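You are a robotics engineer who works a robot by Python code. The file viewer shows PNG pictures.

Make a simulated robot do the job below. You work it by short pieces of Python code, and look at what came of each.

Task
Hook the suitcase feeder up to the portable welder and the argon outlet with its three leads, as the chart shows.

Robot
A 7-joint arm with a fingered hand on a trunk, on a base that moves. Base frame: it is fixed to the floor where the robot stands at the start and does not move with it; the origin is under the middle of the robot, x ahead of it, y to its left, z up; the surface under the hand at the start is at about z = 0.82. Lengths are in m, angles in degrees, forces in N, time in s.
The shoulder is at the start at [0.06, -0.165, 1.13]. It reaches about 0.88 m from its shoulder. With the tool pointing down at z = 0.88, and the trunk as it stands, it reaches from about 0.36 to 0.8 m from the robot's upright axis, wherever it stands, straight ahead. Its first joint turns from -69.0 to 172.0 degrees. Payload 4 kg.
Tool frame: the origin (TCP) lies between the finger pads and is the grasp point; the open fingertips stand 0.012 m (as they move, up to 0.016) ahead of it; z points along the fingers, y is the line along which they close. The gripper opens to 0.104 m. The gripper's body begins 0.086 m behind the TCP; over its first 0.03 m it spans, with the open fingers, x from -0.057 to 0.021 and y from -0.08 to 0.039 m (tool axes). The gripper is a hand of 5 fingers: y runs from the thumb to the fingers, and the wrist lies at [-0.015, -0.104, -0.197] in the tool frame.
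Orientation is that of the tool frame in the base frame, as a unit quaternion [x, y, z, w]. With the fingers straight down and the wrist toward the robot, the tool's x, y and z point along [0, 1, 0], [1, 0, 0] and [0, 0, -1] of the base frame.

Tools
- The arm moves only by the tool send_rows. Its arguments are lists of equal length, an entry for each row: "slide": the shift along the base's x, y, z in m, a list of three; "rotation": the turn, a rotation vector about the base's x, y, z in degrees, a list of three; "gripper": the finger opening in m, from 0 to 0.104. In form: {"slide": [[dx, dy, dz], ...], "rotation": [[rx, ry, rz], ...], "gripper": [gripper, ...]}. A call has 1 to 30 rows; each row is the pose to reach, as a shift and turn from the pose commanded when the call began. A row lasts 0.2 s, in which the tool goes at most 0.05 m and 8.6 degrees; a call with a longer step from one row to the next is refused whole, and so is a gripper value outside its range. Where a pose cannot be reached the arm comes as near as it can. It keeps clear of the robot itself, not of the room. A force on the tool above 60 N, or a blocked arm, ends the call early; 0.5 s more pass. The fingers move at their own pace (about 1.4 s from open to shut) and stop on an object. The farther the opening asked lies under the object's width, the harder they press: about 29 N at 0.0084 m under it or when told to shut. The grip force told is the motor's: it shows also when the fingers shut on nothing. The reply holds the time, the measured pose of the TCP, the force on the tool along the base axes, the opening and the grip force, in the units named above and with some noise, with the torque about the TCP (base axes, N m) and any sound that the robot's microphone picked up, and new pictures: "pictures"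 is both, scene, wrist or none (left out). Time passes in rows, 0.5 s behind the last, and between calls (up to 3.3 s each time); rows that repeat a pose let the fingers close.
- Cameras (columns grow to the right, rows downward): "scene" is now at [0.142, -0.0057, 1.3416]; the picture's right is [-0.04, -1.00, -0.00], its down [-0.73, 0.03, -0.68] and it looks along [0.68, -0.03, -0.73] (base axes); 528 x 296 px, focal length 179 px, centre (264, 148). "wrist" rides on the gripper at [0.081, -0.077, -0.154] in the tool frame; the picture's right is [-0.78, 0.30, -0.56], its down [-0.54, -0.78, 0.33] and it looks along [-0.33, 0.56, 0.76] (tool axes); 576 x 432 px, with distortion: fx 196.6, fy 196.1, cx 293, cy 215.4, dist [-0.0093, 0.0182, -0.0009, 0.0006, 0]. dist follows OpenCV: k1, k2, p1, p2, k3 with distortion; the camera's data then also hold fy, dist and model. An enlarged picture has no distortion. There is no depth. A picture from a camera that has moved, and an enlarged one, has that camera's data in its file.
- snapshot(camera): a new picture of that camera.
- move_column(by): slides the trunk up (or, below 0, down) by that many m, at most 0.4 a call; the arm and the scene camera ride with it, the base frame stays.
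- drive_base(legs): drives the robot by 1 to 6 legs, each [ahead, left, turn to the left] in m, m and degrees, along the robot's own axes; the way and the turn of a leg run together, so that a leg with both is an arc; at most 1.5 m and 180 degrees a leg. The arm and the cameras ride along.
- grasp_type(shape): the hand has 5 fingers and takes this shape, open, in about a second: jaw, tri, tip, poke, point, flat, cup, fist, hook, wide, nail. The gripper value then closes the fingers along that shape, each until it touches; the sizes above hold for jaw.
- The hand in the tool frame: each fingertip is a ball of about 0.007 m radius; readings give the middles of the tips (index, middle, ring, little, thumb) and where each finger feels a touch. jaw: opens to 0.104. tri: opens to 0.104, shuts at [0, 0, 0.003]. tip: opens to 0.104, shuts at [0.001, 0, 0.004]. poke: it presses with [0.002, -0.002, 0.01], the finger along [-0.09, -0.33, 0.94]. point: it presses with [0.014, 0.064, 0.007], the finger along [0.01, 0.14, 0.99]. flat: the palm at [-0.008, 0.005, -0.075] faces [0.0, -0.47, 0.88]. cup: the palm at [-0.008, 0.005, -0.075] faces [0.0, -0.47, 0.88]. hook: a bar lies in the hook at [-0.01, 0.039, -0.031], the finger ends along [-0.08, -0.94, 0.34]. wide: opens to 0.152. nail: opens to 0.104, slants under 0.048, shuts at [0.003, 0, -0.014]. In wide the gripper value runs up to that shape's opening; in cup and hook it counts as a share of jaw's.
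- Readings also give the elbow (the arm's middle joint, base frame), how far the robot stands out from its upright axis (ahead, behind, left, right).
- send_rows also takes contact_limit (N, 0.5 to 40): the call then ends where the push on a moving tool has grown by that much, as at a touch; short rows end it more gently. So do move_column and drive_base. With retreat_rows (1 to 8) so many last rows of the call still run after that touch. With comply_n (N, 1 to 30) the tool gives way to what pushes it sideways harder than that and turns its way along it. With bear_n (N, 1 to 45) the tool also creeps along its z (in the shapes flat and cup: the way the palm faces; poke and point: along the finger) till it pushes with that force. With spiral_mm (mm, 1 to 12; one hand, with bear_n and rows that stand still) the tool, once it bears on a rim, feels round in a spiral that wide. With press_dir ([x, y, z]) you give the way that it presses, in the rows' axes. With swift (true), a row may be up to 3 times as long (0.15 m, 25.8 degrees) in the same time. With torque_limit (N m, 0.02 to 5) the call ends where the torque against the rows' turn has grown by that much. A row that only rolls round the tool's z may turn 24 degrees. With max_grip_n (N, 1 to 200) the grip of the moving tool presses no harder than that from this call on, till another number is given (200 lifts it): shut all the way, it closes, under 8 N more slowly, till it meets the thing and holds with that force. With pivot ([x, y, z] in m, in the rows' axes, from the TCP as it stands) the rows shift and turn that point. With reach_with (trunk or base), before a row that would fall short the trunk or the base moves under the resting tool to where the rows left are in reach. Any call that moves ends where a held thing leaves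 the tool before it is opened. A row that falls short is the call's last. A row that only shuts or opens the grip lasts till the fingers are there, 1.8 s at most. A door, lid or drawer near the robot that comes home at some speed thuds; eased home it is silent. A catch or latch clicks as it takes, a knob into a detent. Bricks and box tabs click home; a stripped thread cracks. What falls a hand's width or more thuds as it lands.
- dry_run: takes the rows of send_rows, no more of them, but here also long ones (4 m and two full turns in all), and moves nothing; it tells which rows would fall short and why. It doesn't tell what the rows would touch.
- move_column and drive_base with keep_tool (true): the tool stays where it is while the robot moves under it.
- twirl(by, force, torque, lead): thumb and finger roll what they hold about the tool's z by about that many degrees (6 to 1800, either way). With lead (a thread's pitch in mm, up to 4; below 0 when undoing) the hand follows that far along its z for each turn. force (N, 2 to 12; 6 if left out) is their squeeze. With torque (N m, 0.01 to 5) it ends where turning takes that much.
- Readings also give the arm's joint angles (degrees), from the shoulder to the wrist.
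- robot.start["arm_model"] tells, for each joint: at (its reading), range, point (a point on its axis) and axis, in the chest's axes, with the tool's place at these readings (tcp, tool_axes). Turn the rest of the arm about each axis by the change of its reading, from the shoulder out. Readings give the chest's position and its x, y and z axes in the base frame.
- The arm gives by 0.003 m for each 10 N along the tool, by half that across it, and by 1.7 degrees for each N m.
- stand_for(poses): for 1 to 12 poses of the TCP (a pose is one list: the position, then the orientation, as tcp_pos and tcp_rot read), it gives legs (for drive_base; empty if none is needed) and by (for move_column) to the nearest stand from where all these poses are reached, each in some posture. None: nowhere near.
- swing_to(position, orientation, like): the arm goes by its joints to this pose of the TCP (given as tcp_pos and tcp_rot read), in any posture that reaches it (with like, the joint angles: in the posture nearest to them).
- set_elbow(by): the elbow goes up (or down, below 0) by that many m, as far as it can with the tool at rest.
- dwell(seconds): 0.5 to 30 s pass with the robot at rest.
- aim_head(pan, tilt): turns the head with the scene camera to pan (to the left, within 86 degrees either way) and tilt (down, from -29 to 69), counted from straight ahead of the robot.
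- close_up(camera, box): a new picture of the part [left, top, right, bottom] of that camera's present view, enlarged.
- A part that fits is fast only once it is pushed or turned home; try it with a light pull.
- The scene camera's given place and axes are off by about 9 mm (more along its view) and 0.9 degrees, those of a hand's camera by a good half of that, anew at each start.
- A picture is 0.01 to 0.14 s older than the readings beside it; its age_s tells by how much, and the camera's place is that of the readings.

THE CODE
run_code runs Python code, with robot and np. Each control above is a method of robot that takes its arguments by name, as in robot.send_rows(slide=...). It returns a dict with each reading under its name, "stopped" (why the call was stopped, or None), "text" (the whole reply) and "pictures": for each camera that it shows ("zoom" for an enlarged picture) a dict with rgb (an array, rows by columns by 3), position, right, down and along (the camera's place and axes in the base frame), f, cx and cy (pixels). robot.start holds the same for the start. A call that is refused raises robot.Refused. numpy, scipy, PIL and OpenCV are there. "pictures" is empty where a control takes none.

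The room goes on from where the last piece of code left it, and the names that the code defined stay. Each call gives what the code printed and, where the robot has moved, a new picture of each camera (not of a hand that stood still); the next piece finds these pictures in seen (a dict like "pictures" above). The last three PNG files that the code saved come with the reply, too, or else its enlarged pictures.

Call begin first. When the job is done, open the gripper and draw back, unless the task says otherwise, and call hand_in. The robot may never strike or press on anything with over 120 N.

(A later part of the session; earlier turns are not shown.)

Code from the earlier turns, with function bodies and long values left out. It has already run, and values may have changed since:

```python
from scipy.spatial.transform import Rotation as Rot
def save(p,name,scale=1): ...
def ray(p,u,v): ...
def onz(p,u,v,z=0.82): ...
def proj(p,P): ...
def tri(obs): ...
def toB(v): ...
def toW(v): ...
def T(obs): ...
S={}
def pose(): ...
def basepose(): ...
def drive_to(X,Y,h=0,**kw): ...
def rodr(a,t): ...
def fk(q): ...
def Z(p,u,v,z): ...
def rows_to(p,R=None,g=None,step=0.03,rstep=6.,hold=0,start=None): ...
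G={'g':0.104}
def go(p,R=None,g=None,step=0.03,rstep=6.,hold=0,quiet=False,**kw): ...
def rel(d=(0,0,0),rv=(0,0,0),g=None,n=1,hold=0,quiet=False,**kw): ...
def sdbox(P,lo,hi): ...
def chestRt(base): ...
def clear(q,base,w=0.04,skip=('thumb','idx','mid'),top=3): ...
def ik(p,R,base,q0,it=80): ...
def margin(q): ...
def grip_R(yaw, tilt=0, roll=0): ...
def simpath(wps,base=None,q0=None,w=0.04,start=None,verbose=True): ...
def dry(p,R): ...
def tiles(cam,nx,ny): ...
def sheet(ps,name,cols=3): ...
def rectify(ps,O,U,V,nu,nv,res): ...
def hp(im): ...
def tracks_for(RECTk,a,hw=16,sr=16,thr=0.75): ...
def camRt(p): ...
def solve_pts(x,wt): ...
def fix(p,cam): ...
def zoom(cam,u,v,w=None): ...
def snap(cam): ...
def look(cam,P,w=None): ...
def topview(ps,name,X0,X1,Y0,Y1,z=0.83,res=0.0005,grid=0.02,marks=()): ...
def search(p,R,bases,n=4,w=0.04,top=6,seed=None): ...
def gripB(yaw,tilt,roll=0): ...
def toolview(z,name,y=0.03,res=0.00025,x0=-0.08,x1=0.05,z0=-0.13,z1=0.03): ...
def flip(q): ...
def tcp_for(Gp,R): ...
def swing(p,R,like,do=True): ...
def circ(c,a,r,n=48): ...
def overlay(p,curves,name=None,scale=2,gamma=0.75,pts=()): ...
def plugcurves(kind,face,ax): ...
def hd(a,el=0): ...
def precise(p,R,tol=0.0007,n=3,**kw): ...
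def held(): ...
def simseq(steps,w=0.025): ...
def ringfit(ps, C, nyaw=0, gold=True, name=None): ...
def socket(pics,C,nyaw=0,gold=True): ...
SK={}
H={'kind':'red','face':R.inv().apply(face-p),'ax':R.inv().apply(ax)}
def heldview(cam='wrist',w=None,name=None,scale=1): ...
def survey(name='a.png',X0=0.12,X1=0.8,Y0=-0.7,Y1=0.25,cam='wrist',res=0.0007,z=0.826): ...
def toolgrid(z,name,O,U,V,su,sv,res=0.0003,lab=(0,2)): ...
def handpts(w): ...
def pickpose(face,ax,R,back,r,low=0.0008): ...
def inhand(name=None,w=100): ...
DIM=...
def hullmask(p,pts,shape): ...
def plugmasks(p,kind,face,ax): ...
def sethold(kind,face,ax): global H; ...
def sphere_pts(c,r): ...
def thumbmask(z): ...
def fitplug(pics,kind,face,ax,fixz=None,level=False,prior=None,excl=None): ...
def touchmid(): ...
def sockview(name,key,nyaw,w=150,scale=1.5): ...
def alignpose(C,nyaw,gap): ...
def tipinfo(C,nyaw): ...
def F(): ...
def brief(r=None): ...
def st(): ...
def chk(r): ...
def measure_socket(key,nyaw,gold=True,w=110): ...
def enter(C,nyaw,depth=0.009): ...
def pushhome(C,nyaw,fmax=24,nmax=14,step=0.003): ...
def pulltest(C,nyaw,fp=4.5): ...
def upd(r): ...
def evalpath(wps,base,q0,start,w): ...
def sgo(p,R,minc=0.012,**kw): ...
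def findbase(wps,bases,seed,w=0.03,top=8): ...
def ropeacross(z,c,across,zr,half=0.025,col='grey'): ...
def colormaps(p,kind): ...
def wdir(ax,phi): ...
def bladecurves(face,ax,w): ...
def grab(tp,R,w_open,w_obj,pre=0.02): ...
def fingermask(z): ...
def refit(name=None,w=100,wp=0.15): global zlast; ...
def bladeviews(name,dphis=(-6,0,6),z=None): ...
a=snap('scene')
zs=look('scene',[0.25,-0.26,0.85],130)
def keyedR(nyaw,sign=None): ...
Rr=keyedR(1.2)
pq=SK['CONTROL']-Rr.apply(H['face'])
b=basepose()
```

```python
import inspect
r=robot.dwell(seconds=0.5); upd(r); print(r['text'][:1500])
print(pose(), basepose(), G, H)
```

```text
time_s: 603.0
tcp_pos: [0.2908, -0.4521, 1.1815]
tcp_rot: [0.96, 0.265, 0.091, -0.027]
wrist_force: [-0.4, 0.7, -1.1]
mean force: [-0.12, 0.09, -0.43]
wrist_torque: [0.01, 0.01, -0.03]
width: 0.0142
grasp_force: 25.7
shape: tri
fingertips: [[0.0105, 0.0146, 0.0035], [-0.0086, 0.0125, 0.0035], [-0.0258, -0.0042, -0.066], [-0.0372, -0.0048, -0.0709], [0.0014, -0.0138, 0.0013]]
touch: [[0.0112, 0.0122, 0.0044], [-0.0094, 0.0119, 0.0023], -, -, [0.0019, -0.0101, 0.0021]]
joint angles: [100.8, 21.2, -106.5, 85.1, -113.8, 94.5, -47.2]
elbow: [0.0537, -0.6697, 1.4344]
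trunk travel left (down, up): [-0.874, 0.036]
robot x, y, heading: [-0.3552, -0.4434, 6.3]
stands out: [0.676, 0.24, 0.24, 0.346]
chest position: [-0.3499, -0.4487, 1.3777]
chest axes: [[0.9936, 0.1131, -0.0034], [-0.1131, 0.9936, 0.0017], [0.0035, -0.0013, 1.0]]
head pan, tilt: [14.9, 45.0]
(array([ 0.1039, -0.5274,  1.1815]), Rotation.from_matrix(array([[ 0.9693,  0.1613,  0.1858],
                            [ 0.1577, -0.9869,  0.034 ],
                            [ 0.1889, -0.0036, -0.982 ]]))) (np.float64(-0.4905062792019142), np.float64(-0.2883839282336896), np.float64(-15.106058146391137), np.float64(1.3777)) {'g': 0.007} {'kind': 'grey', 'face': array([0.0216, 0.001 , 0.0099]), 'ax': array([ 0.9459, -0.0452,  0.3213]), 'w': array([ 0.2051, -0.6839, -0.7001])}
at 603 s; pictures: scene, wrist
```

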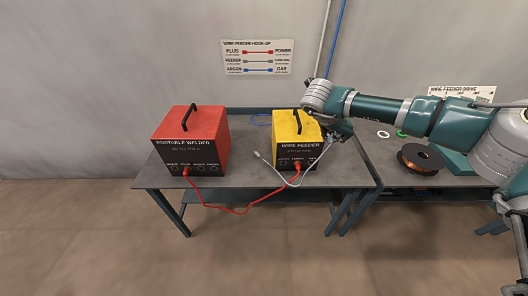

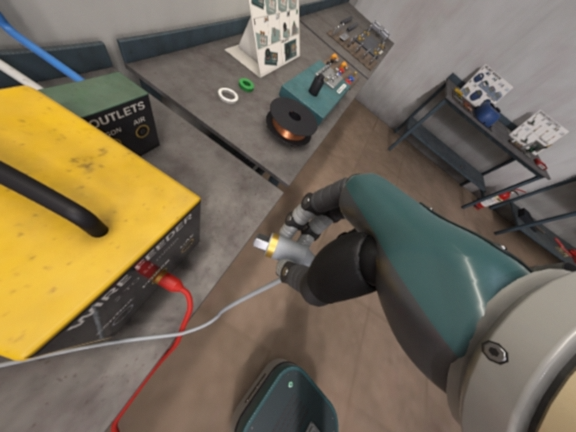

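```python
H['w']=Rot.from_rotvec(H['ax']*np.radians(-4.5)).apply(H['w'])
refit('a.png'); bladeviews('b.png')
Rr=keyedR(1.2); print(Rr.as_matrix())
C=np.array(SK['CONTROL']); n=hd(1.2)
pin=lambda gap: C-n*(gap+DIM['grey']['Lp'])-Rr.apply(H['face'])
p,R=pose()
simseq([('base',[-0.55,-0.16,-15,1.378]),('base',[-0.55,-0.16,-15,1.22]),('keep',[-0.5,-0.02,-35,1.22]),('go',[0.06,-0.40,0.92],Rr),('keep',[-0.5,-0.02,-35,1.1]),('base',[-0.44,-0.02,-35,1.1]),('keep',[-0.36,0.05,-35,1.1]),('go',pin(0.03),Rr),('go',pin(-0.013),Rr)])
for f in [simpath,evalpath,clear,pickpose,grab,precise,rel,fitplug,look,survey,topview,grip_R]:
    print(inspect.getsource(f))
```

```text
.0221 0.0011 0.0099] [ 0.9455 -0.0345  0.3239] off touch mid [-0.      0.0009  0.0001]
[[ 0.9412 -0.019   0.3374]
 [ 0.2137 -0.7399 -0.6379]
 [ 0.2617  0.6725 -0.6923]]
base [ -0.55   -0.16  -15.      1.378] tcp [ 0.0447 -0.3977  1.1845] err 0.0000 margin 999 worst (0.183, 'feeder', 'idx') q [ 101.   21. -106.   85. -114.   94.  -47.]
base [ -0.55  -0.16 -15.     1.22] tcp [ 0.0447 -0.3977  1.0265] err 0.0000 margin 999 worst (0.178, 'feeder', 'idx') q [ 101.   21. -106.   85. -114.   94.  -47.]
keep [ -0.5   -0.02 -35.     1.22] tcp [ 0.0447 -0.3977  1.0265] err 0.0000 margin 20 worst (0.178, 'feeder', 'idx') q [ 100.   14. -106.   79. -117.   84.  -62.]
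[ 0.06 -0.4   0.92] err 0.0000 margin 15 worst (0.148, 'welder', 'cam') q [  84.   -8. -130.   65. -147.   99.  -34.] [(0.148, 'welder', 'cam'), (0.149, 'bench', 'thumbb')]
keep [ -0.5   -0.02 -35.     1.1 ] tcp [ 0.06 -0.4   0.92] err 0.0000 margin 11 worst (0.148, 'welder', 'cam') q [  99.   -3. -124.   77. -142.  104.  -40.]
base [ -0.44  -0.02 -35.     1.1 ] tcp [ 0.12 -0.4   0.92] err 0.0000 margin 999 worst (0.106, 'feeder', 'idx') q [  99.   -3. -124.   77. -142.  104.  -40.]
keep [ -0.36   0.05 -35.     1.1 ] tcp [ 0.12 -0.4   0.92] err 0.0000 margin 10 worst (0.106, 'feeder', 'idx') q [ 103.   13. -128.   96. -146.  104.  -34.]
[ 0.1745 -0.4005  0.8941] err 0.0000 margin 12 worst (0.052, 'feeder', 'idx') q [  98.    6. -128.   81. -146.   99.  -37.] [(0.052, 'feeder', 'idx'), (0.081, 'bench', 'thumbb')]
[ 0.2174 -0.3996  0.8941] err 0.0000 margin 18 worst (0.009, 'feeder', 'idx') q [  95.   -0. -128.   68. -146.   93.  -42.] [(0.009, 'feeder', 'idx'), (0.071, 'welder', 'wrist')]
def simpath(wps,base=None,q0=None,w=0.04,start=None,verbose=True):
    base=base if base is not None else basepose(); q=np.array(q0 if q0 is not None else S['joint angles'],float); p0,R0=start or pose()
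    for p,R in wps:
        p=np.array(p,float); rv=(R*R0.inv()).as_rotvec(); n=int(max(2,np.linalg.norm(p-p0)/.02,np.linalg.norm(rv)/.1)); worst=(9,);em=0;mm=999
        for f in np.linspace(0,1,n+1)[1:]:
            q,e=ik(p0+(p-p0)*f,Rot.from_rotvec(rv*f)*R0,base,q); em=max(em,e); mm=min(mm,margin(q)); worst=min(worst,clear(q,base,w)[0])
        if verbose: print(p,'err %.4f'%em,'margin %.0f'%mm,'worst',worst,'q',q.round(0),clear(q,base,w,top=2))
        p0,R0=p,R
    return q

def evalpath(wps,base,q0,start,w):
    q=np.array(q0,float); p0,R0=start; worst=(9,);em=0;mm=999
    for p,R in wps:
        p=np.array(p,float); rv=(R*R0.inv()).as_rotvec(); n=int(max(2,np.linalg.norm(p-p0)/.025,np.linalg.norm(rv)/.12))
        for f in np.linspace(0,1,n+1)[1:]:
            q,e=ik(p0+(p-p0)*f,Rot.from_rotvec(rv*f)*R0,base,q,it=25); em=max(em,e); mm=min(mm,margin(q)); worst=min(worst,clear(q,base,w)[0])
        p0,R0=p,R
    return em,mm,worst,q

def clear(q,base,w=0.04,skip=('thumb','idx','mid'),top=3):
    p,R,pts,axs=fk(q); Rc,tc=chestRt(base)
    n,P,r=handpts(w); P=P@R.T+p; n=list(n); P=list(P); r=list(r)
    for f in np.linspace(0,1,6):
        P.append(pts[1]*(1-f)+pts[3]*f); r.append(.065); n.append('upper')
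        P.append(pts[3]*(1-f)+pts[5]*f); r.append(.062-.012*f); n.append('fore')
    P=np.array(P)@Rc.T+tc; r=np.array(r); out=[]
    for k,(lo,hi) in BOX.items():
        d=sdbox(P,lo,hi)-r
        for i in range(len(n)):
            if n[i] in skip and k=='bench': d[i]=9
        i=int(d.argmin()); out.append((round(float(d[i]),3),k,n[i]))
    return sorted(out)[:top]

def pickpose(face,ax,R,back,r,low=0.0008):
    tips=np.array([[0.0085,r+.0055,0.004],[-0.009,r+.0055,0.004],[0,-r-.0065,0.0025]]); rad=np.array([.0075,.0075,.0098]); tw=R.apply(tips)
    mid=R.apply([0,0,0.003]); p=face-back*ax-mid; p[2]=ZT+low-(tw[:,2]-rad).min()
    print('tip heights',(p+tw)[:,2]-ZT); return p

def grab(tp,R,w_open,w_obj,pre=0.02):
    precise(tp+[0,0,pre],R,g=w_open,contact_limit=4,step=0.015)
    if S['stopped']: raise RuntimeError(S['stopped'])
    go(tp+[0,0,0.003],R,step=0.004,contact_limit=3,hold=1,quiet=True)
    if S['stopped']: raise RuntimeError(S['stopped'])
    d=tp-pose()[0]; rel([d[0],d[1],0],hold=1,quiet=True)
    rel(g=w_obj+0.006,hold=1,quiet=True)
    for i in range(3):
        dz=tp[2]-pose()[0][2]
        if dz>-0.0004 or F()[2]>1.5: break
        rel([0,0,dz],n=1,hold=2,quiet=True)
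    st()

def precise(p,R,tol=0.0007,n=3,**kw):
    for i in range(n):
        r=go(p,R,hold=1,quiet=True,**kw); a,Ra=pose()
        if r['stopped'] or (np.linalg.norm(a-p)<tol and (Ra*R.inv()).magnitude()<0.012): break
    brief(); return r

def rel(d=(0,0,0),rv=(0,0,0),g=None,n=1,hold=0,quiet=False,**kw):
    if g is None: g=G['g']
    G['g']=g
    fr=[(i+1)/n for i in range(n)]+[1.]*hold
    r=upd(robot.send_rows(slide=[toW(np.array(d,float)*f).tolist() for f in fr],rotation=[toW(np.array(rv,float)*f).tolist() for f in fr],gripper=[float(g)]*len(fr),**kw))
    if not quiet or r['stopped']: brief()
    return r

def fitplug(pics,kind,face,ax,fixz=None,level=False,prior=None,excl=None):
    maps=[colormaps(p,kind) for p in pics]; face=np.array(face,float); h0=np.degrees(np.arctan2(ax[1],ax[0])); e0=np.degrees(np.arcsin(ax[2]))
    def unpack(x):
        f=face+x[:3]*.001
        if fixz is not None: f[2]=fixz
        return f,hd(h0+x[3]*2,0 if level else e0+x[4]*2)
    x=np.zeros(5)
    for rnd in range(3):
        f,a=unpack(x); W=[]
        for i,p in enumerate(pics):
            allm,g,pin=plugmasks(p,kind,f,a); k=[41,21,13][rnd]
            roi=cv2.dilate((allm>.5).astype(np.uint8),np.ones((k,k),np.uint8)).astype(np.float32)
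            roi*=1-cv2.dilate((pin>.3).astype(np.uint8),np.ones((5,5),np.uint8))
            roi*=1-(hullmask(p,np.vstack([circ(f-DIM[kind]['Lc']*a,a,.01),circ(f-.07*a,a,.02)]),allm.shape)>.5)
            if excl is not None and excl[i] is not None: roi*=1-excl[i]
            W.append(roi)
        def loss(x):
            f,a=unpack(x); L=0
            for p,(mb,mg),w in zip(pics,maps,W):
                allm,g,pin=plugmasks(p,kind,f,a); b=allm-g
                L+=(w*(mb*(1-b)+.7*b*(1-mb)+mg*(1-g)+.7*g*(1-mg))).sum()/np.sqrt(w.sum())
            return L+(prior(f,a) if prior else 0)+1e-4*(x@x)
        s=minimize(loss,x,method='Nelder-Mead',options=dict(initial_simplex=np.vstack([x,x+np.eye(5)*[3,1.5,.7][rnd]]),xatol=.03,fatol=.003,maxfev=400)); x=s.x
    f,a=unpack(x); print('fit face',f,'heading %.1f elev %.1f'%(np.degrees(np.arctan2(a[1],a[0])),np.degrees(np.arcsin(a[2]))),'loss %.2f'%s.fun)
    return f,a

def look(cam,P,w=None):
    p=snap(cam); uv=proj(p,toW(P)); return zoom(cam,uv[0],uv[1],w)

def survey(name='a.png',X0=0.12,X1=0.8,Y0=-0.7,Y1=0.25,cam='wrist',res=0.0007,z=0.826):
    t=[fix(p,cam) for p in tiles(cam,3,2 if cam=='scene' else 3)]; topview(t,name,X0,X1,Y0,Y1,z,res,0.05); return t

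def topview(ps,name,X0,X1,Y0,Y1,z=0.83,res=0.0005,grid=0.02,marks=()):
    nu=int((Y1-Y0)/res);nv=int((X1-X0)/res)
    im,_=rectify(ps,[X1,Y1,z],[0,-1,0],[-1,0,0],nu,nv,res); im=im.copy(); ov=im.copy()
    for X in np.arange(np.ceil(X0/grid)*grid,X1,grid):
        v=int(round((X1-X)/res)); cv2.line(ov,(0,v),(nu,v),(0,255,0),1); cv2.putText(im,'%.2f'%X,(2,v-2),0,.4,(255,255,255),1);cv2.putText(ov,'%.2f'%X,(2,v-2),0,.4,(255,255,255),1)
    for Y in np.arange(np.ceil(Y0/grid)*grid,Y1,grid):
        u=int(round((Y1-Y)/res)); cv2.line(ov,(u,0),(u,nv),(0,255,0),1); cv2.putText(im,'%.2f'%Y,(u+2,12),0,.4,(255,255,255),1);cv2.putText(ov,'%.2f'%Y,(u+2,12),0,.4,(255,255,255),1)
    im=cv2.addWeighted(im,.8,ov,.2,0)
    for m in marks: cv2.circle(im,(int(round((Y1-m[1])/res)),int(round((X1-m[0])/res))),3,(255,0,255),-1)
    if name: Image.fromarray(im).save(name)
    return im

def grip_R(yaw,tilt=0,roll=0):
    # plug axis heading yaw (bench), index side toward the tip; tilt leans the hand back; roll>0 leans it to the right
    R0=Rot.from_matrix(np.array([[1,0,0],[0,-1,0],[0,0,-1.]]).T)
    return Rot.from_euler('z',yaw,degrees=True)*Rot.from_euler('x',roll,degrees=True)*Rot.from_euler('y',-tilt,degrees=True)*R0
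at 603 s; pictures: a.png, b.png
```

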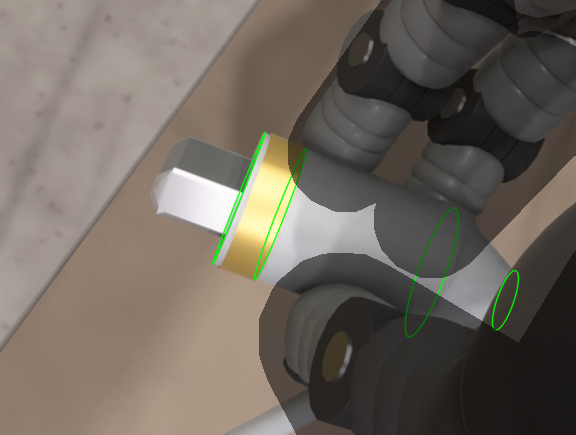

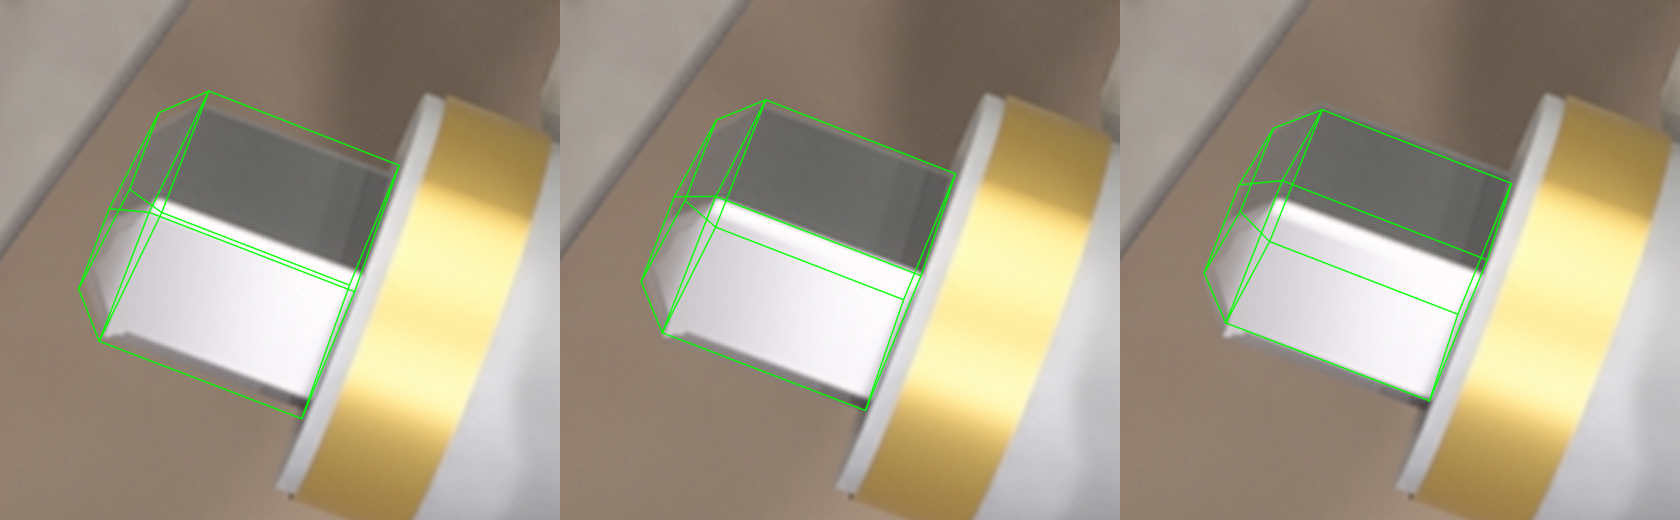

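```python
r=drive_to(-0.55,-0.16,-15); st(); chk(r)
r=upd(robot.move_column(by=float(1.22-basepose()[3]))); st(); chk(r)
r=drive_to(-0.5,-0.02,-35,keep_tool=True); st(); chk(r); print(basepose())
sgo([0.06,-0.40,0.92],Rr)
print(basepose(),S['joint angles'])
```

```text
604.9 [ 0.0506 -0.3998  1.1815] F [-0.3 -0.1  0. ] T [ 0.02 -0.02  0.01] w 0.0143 g 25.6 [[0.0094, 0.0117, 0.005], [-0.0085, 0.0106, 0.0027], None, None, [0.0021, -0.0096, 0.0029]] None [(0.225, 'feeder', 'idx')]
    604.9 [ 0.0506 -0.3998  1.1815] F [-0.3 -0.1  0. ] T [ 0.02 -0.02  0.01] w 0.0143 g 25.6 [[0.0094, 0.0117, 0.005], [-0.0085, 0.0106, 0.0027], None, None, [0.0021, -0.0096, 0.0029]] None [(0.225, 'feeder', 'idx')]
    607.9 [ 0.049  -0.3997  1.0241] F [-0.  -0.3 -0.3] T [ 0.04 -0.05 -0.01] w 0.0146 g 26.4 [[0.007, 0.0123, 0.0047], [-0.0086, 0.0122, 0.0027], None, None, [0.0001, -0.0099, 0.002]] None [(0.176, 'feeder', 'idx')]
    607.9 [ 0.049  -0.3997  1.0241] F [-0.  -0.3 -0.3] T [ 0.04 -0.05 -0.01] w 0.0146 g 26.4 [[0.007, 0.0123, 0.0047], [-0.0086, 0.0122, 0.0027], None, None, [0.0001, -0.0099, 0.002]] None [(0.176, 'feeder', 'idx')]
    614.7 [ 0.0496 -0.3975  1.0227] F [ 0.   0.6 -0.2] T [-0.01  0.01  0.04] w 0.014 g 25.1 [[0.0104, 0.0118, 0.0042], [-0.0092, 0.0125, 0.0028], None, None, [0.001, -0.0092, 0.0023]] None [(0.174, 'feeder', 'idx')]
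    614.7 [ 0.0496 -0.3975  1.0227] F [ 0.   0.6 -0.2] T [-0.01  0.01  0.04] w 0.014 g 25.1 [[0.0104, 0.0118, 0.0042], [-0.0092, 0.0125, 0.0028], None, None, [0.001, -0.0092, 0.0023]] None [(0.174, 'feeder', 'idx')]
(np.float64(-0.5000500698669137), np.float64(-0.024542771361334516), np.float64(-34.802464458232805), np.float64(1.2222))
    617.3 [ 0.0616 -0.4008  0.9206] F [ 0.4 -0.6 -0.4] T [ 0.01 -0.01  0.01] w 0.0142 g 27.0 [[0.0082, 0.0122, 0.0029], [-0.0089, 0.0111, 0.003], None, None, [0.0014, -0.0107, 0.0015]] None [(0.147, 'welder', 'cam')]
(np.float64(-0.5011870474088668), np.float64(-0.023339740992185738), np.float64(-34.773265602692184), np.float64(1.2223)) [81.1, -5.1, -123.5, 64.8, -155.4, 102.4, -37.8]
at 618 s; pictures: scene, wrist
```

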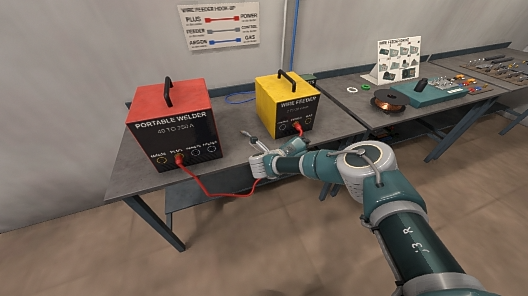

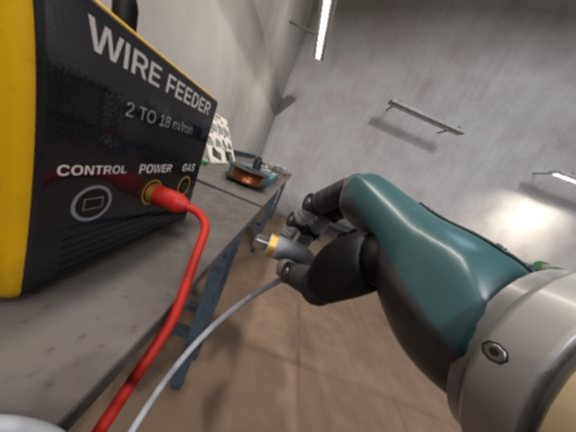

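```python
print([ (j['range']) for j in robot.start['arm_model']['joints']] if 'joints' in robot.start['arm_model'] else robot.start['arm_model'].keys())
simseq([('keep',[-0.5,-0.02,-35,1.1]),('base',[-0.44,-0.02,-35,1.1]),('keep',[-0.36,0.05,-35,1.1]),('go',pin(0.03),Rr),('go',pin(-0.013),Rr)])
z=look('scene',[0.2,-0.33,0.86],140); save(z,'a.png')
```

```text
dict_keys(['at', 'range', 'point', 'axis', 'slides', 'tcp', 'tool_axes'])
keep [ -0.5   -0.02 -35.     1.1 ] tcp [ 0.0616 -0.4008  0.9206] err 0.0001 margin 8 worst (0.147, 'welder', 'cam') q [  94.   -0. -118.   77. -150.  107.  -45.]
base [ -0.44  -0.02 -35.     1.1 ] tcp [ 0.1216 -0.4008  0.9206] err 0.0000 margin 999 worst (0.104, 'feeder', 'idx') q [  94.   -0. -118.   77. -150.  107.  -45.]
keep [ -0.36   0.05 -35.     1.1 ] tcp [ 0.1216 -0.4008  0.9206] err 0.0000 margin 7 worst (0.104, 'feeder', 'idx') q [  98.   16. -121.   96. -153.  108.  -40.]
[ 0.1745 -0.4005  0.8941] err 0.0000 margin 10 worst (0.052, 'feeder', 'idx') q [  93.    9. -121.   81. -154.  101.  -42.] [(0.052, 'feeder', 'idx'), (0.081, 'bench', 'thumbb')]
[ 0.2174 -0.3996  0.8941] err 0.0000 margin 11 worst (0.009, 'feeder', 'idx') q [  91.    2. -120.   68. -153.   96.  -46.] [(0.009, 'feeder', 'idx'), (0.071, 'welder', 'wrist')]
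at 618 s; pictures: a.png
```

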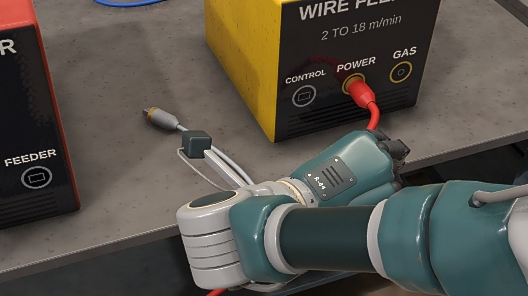

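```python
r=upd(robot.move_column(by=float(1.11-basepose()[3]),keep_tool=True)); chk(r); print(S['joint angles'])
r=drive_to(-0.45,-0.02,-35,contact_limit=6); chk(r); print(S['joint angles'])
r=drive_to(-0.37,0.04,-35,keep_tool=True); chk(r); print(basepose(),S['joint angles'])
refit('a.png'); bladeviews('b.png')
Rr=keyedR(1.2)
sgo(pin(0.04)+[0,0,0.002],Rr,contact_limit=5)
z,uv,C=measure_socket('CONTROL',1.2,gold=False); SK['cur']=C
z=sockview('c.png','cur',1.2)
```

```text
619.8 [ 0.0615 -0.4011  0.9206] F [-0.5 -0.4  0. ] T [-0.02  0.03 -0.01] w 0.0141 g 25.0 [[0.0083, 0.0124, 0.0038], [-0.0079, 0.0113, 0.0034], None, None, [0.0006, -0.01, 0.0015]] None [(0.148, 'welder', 'cam')]
[93.1, -0.6, -117.6, 76.5, -151.1, 107.4, -44.1]
    621.7 [ 0.1138 -0.3961  0.9217] F [ 0.4 -0.1  0.6] T [-0.01  0.03 -0.02] w 0.0141 g 24.5 [[0.0073, 0.0117, 0.0035], [-0.0083, 0.0115, 0.0029], None, None, [0.0011, -0.0093, 0.0021]] None [(0.109, 'welder', 'cam')]
[93.1, -0.6, -117.6, 76.5, -151.1, 107.4, -44.0]
    624.4 [ 0.113  -0.397   0.9202] F [-0.2 -0.6 -1.5] T [ 0.    0.   -0.01] w 0.0141 g 24.0 [[0.008, 0.0125, 0.0047], [-0.0085, 0.0114, 0.0025], None, None, [0.0016, -0.0101, 0.0021]] None [(0.11, 'welder', 'cam')]
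(np.float64(-0.367930893693832), np.float64(0.03994981183507798), np.float64(-34.773265602692184), np.float64(1.1122)) [97.2, 14.6, -121.4, 96.4, -153.0, 109.8, -38.5]
fit face [ 0.1375 -0.4003  0.9204] heading 0.2 elev -0.4 loss 13.49
   in hand [0.0223 0.0022 0.0103] [ 0.9388 -0.0231  0.3438] off touch mid [ 0.0002  0.0018 -0.0004]
    627.6 [ 0.1654 -0.4027  0.8976] F [ 0.1 -0.5 -0.1] T [ 0.02  0.02 -0.04] w 0.0142 g 25.6 [[0.0076, 0.0118, 0.0042], [-0.0085, 0.0115, 0.0035], None, None, [-0.0002, -0.0085, 0.0015]] None [(0.061, 'feeder', 'idx')]
ring CONTROL score 0.79 r 0.0164 on plane [ 0.1 -6.6 -1.8] nearest on ray [-1.8 -1.   0.8]
tip-socket (along, left, up) [-0.037  -0.0018  0.0035]
at 628 s; pictures: scene, wrist, a.png, b.png, c.png
```

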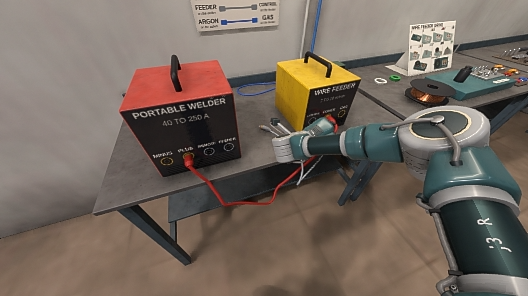

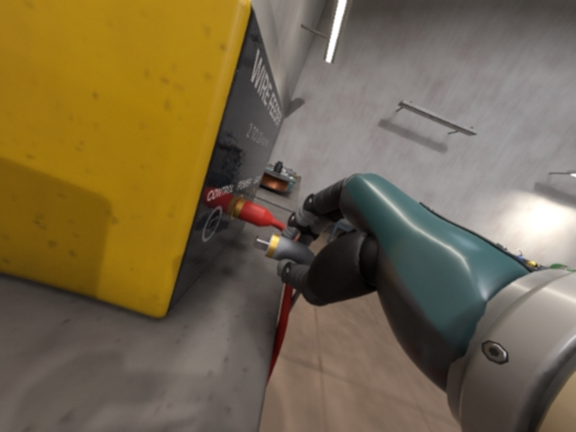

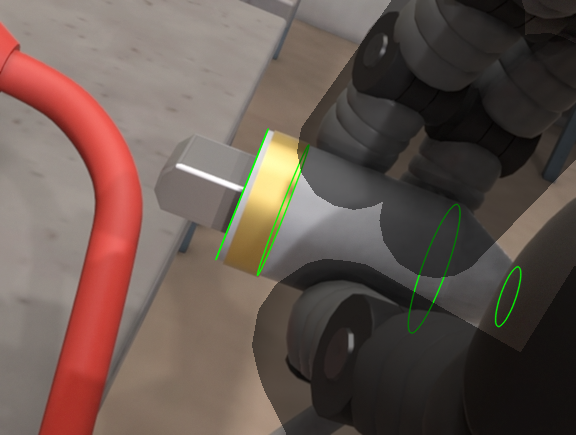

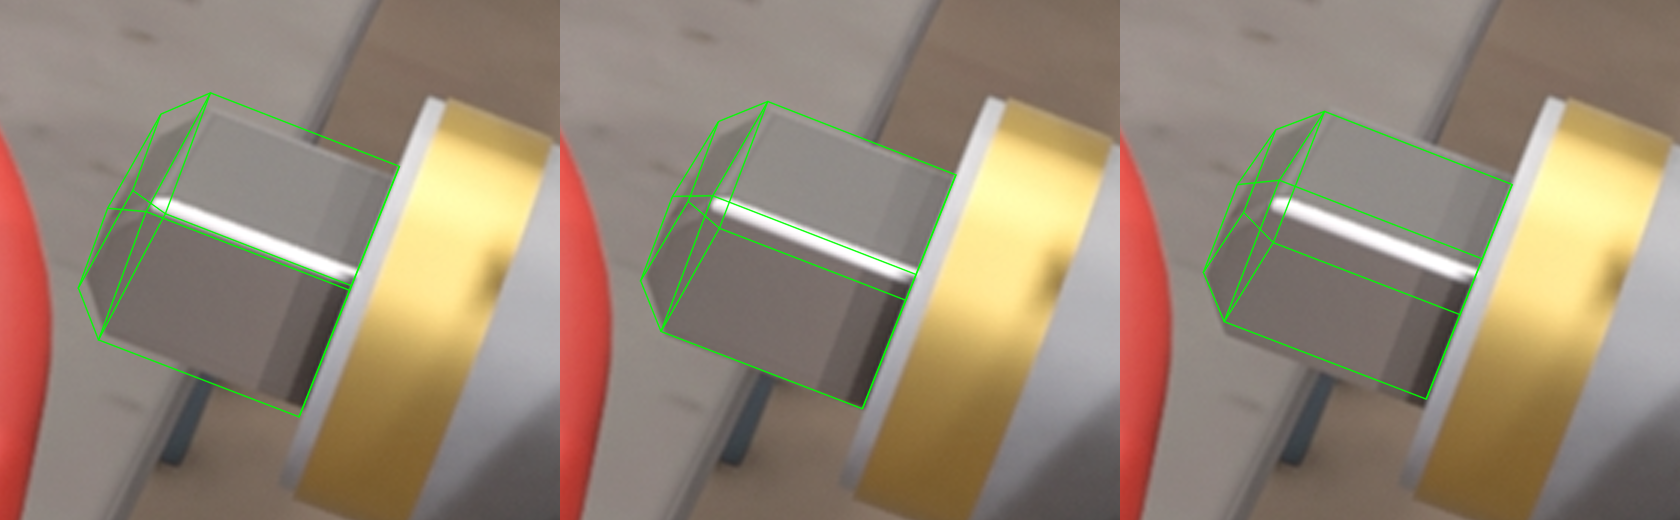

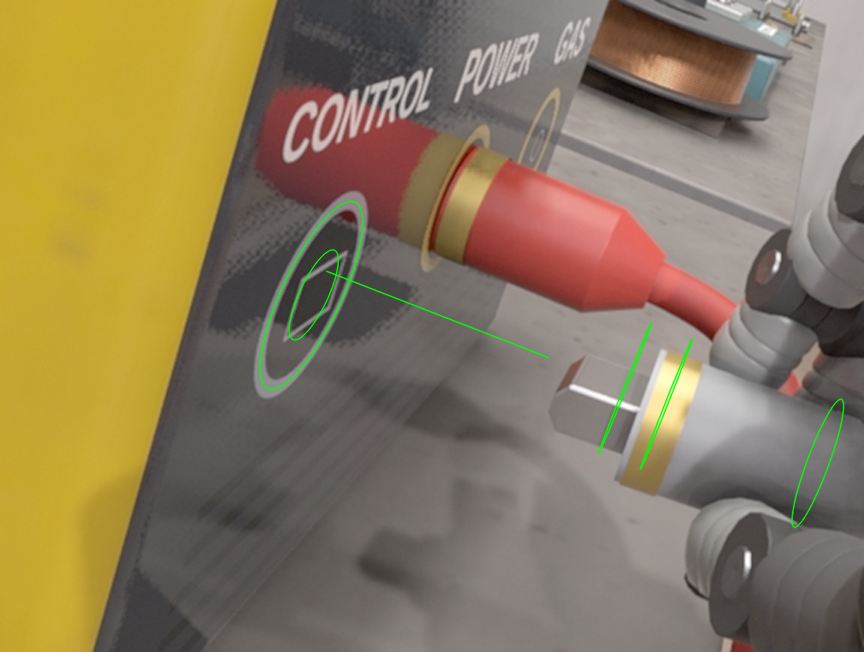

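```python
def tri_rays(rays):
    A=np.zeros((3,3));b=np.zeros(3)
    for o,d in rays:
        d=d/np.linalg.norm(d); M=np.eye(3)-np.outer(d,d); A+=M; b+=M@o
    P=np.linalg.solve(A,b); return P,[np.linalg.norm(np.cross(P-o,d/np.linalg.norm(d))) for o,d in rays]
def sockray(key,nyaw,gold):
    upd(robot.dwell(seconds=0.5)); z,uv,C=measure_socket(key,nyaw,gold=gold); o,d=ray(z,*uv); return toB(o),toB(d)
C=np.array(SK['CONTROL'])
rays=[]
for gap in (0.11,0.07,0.025):
    sgo(pin(gap),Rr,hold=2,contact_limit=5); rays.append(sockray('CONTROL',1.2,False))
P,res=tri_rays(rays); print(P,(P-SK['CONTROL'])*1000,res)
refit('a.png'); SK['cur']=P
z=sockview('c.png','cur',1.2)
```

```text
631.0 [ 0.0938 -0.4001  0.8915] F [-0.4  0.  -0.5] T [0.   0.01 0.01] w 0.0142 g 25.6 [[0.0074, 0.0119, 0.0045], [-0.0091, 0.0118, 0.0037], None, None, [0.0002, -0.0093, 0.0016]] None [(0.11, 'bench', 'thumbb')]
ring CONTROL score 0.85 r 0.0156 on plane [-0.   1.2  0.4] nearest on ray [0.6 0.4 0.1]
    633.9 [ 0.1336 -0.3986  0.8944] F [-0.1 -0.1 -0.3] T [ 0.01 -0.01  0.01] w 0.0139 g 25.2 [[0.009, 0.0125, 0.004], [-0.0091, 0.012, 0.0028], None, None, [0.0012, -0.0104, 0.0022]] None [(0.092, 'bench', 'thumbb')]
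ring CONTROL score 0.83 r 0.0156 on plane [ 0.1 -2.4 -0.6] nearest on ray [-0.9 -0.6  0.2]
    636.9 [ 0.1798 -0.4006  0.8934] F [-0.1 -0.1 -0.2] T [-0.03  0.    0.01] w 0.0142 g 25.6 [[0.0093, 0.0121, 0.0044], [-0.0089, 0.0112, 0.0031], None, None, [0.0011, -0.0101, 0.0029]] None [(0.047, 'feeder', 'idx')]
ring CONTROL score 0.8 r 0.016 on plane [ 0.  -2.  -1.4] nearest on ray [-0.5  0.1 -0.5]
[ 0.2401 -0.3996  0.8947] [-1.4742  2.3856  0.9842] [np.float64(0.0004232279168535594), np.float64(0.0008913418180165791), np.float64(0.0005330695212650016)]
fit face [ 0.2025 -0.4024  0.8917] heading 1.3 elev -0.3 loss 7.63
   in hand [0.0205 0.     0.0104] [ 0.9381 -0.0287  0.3451] off touch mid [-0.      0.0004  0.0001]
tip-socket (along, left, up) [-0.0247 -0.0021 -0.0031]
at 637 s; pictures: scene, wrist, a.png, c.png
```

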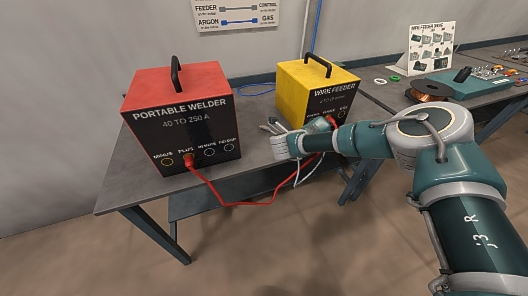

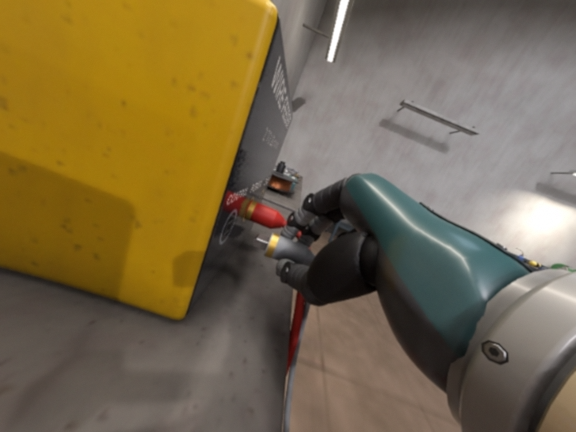

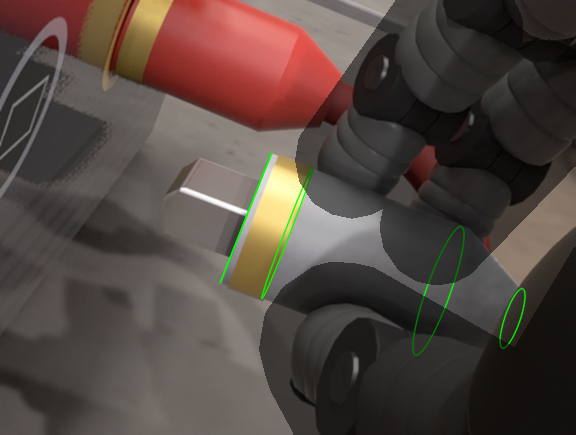

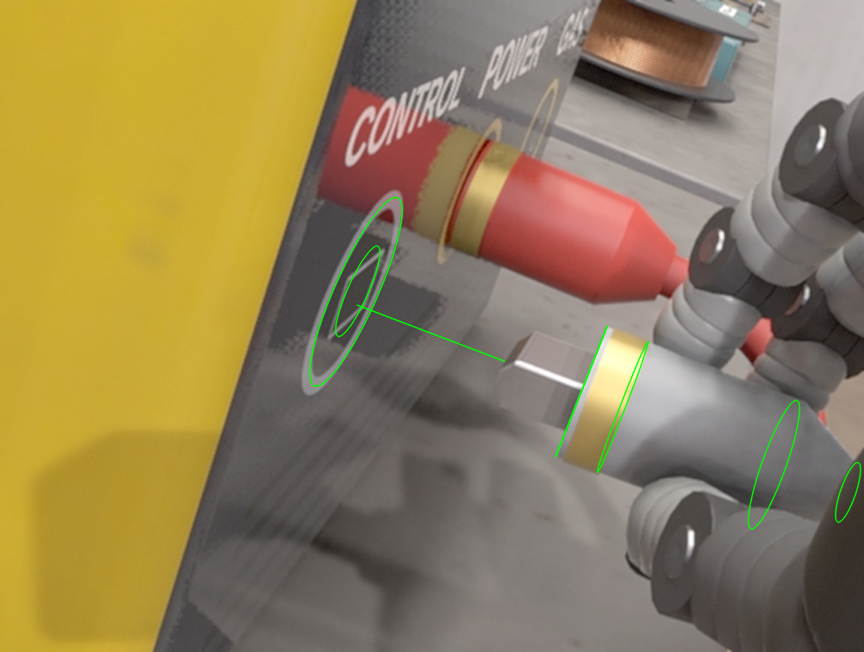

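```python
r=robot.close_up(camera='wrist',box=[200,170,330,300]); print(r.keys()); print({k:v for k,v in r['pictures']['zoom'].items() if k!='rgb'})
```

```text
dict_keys(['stopped', 'text', '3.33 times; it has an f, cx and cy of its own', 'pictures'])
{'position': array([ 0.2701, -0.1374,  0.9696]), 'right': array([-0.8431, -0.386 ,  0.3742]), 'down': array([-0.437 ,  0.0867, -0.8952]), 'along': array([ 0.3132, -0.9184, -0.2418]), 'f': 655.2, 'cx': 381.5, 'cy': 151.7, 'age_s': 0.106}
at 637 s; pictures: 790_zoom.png
```

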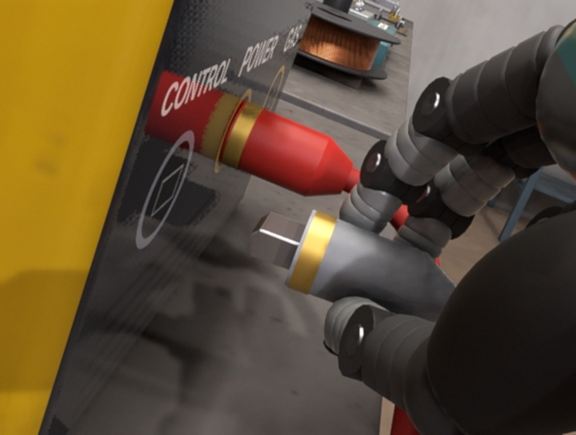

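```python
rows=[]
for i in range(5):
    r=robot.send_rows(slide=[[0,0,0]],rotation=[[0,0,0]],gripper=[G['g']],pictures='wrist'); upd(r); w=r['pictures']['wrist']
    Rt=Rot.from_quat(r['tcp_rot']); Rc=np.array([w['right'],w['down'],w['along']]).T
    print(np.array(r['tcp_pos']),w['position'],Rt.inv().apply(w['position']-np.array(r['tcp_pos'])).round(4),(Rt.inv()*Rot.from_matrix(Rc)).as_rotvec(degrees=True).round(2))
    rows.append((Rt.inv().apply(w['position']-np.array(r['tcp_pos'])),(Rt.inv()*Rot.from_matrix(Rc))))
print(robot.start['pictures']['wrist'].keys())
```

```text
[ 0.3146 -0.3064  0.8934] [ 0.2702 -0.1374  0.9696] [ 0.0806 -0.0776 -0.1543] [-38.75  38.54 143.6 ]
[ 0.3146 -0.3065  0.8934] [ 0.2702 -0.1375  0.9696] [ 0.08   -0.0775 -0.1547] [-38.47  38.54 143.64]
[ 0.3146 -0.3065  0.8934] [ 0.2702 -0.1375  0.9696] [ 0.08   -0.0775 -0.1547] [-38.47  38.53 143.65]
[ 0.3146 -0.3065  0.8934] [ 0.2702 -0.1375  0.9696] [ 0.0809 -0.0776 -0.1542] [-38.85  38.48 143.52]
[ 0.3146 -0.3065  0.8934] [ 0.2702 -0.1375  0.9696] [ 0.0809 -0.0776 -0.1542] [-38.85  38.48 143.52]
dict_keys(['position', 'right', 'down', 'along', 'f', 'cx', 'cy', 'fy', 'dist', 'model', 'age_s', 'rgb'])
at 639 s; pictures: scene, wrist
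```

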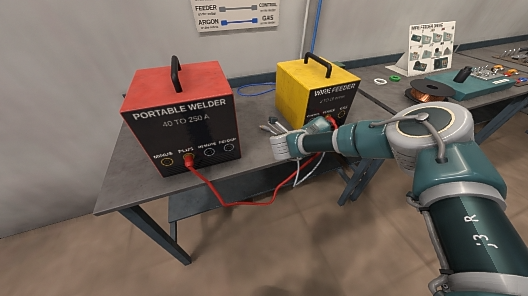

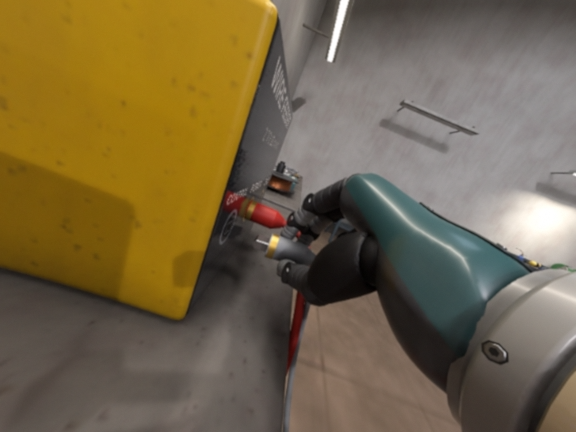

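```python
refit('a.png'); bladeviews('b.png')
o,d=rays[-1]; Cm=(P+np.array(SK['CONTROL']))/2; C=o+d*((Cm-o)@d); SK['cur']=C; print(C)
Rr=keyedR(1.2); go(pin(0.012),Rr,hold=2,contact_limit=4)
enter(C,1.2,depth=0.006); st()
z=sockview('c.png','cur',1.2,w=110)
```

```text
fit face [ 0.202  -0.4025  0.8909] heading 2.1 elev -2.1 loss 9.28
   in hand [ 0.0197 -0.0006  0.0108] [ 0.9309 -0.0616  0.36  ] off touch mid [-0.0001 -0.0003  0.0003]
[ 0.2408 -0.4006  0.8939]
t 640.1 | p [ 0.1933 -0.4009  0.896 ] x [0.93  0.213 0.299] z [ 0.364 -0.639 -0.678] | q [  95    2 -127   74 -148   98  -37] base [ -0.367   0.038 -34.768   1.112]
  F [ 0.2 -0.6 -0.4] T [ 0.01 -0.01  0.03] w 0.0142 g 26.1
  >> touch: [[0.0091, 0.0115, 0.0036], [-0.0089, 0.0118, 0.0032], -, -, [0.0004, -0.0096, 0.002]]
t 642.2 | p [ 0.2006 -0.3981  0.8944] x [0.927 0.217 0.308] z [ 0.373 -0.638 -0.674] | q [  94    1 -127   72 -148   98  -37] base [ -0.367   0.039 -34.768   1.112]
  F [-0.   0.4  0.2] T [-0.01  0.    0.03] w 0.0142 g 25.9
  >> touch: [[0.0091, 0.0107, 0.0037], [-0.0091, 0.0118, 0.0031], -, -, [0.0007, -0.01, 0.0019]]
   tip rel socket (in,left,up) mm [-4.8  0.6 -1. ]
t 644.4 | p [ 0.2061 -0.398   0.8949] x [0.927 0.217 0.308] z [ 0.373 -0.638 -0.674] | q [  94    0 -127   70 -148   97  -38] base [ -0.367   0.039 -34.744   1.112]
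  F [ 0.9  0.2 -0.8] T [ 0.    0.01 -0.01] w 0.0161 g 28.7
  >> touch: [[0.0009, 0.0139, 0.0031], [-0.0081, 0.0115, 0.0025], -, -, [0.0014, -0.0086, 0.0013]]
  >> stopped in row 8: the force on the tool changed by as much as was asked; the commanded pose now lies on the row's line, as far along as the tool got
   tip rel socket (in,left,up) mm [ 0.7  0.6 -0.5]
    644.4 [ 0.2061 -0.398   0.8949] F [ 0.9  0.2 -0.8] T [ 0.    0.01 -0.01] w 0.0161 g 28.7 [[0.0009, 0.0139, 0.0031], [-0.0081, 0.0115, 0.0025], None, None, [0.0014, -0.0086, 0.0013]] stopped in row 8: the force on the tool changed by as much as was asked; the commanded pose now lies on the row's line, as far along as the tool got [(0.02, 'feeder', 'idx')]
tip-socket (along, left, up) [ 0.0007  0.0006 -0.0005]
at 645 s; pictures: scene, wrist, a.png, b.png, c.png
```

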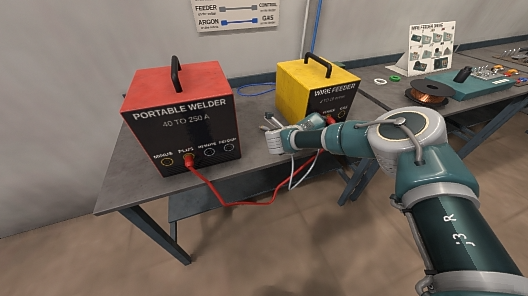

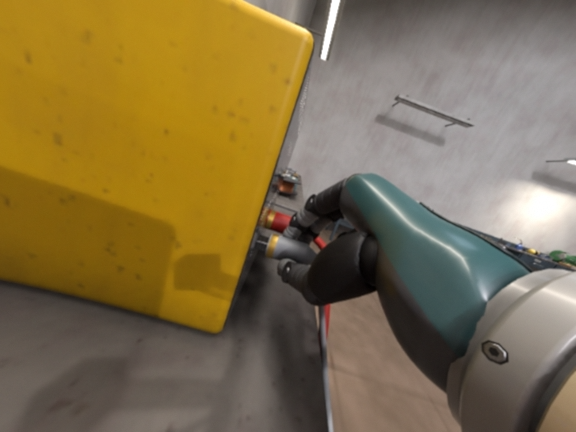

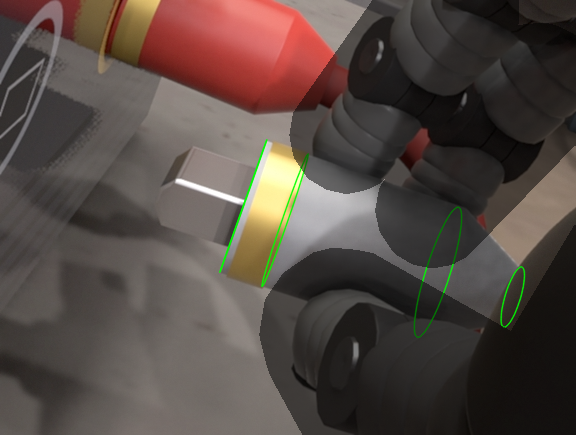

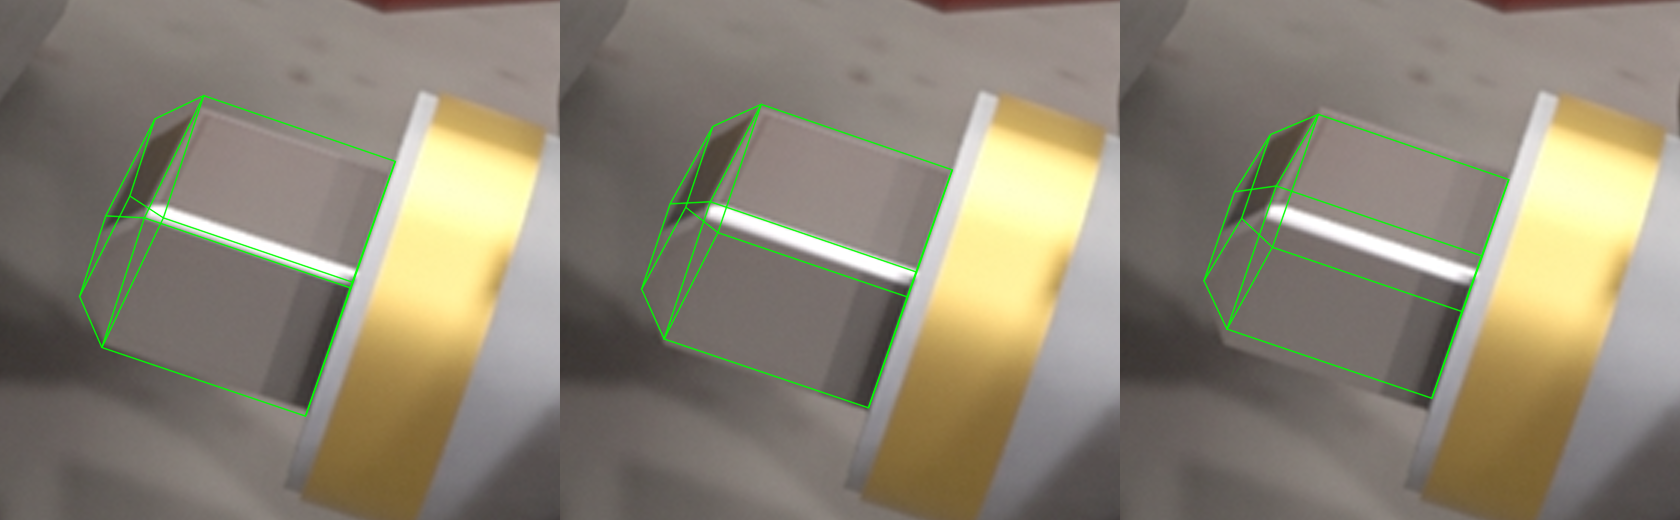

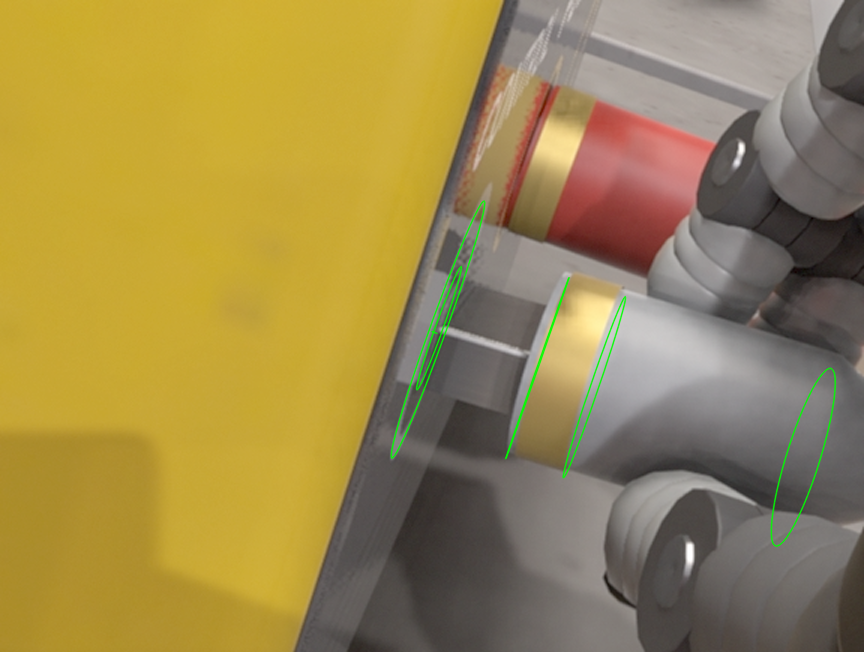

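```python
r=upd(robot.dwell(seconds=0.5)); st(); print(S['fingertips'], S.get('mean force'))
H0=dict(H)
refit('a.png',w=80); bladeviews('b.png'); tipinfo(C,1.2)
z=look('scene',C,50); save(z,'c.png')
```

```text
645.5 [ 0.2058 -0.3982  0.8953] F [-0.2  0.2 -0.5] T [-0.01  0.01  0.  ] w 0.0153 g 28.2 [[0.0061, 0.0124, 0.004], [-0.0079, 0.0122, 0.0025], None, None, [0.0002, -0.0087, 0.0014]] None [(0.02, 'feeder', 'idx')]
[[0.0065, 0.0164, 0.0029], [-0.0078, 0.0143, 0.004], [-0.0258, -0.0042, -0.066], [-0.0372, -0.0048, -0.0709], [0.0006, -0.0133, 0.002]] [-0.29, 0.14, -0.48]
fit face [ 0.2283 -0.4022  0.8928] heading -3.1 elev -4.2 loss 11.10
   in hand [0.0193 0.0001 0.0126] [ 0.8881 -0.0591  0.4558] off touch mid [-0.0001 -0.0004  0.0001]
   tip rel socket (in,left,up) mm [ 0.4 -2.3 -2. ]
at 646 s; pictures: scene, wrist, a.png, b.png, c.png
```

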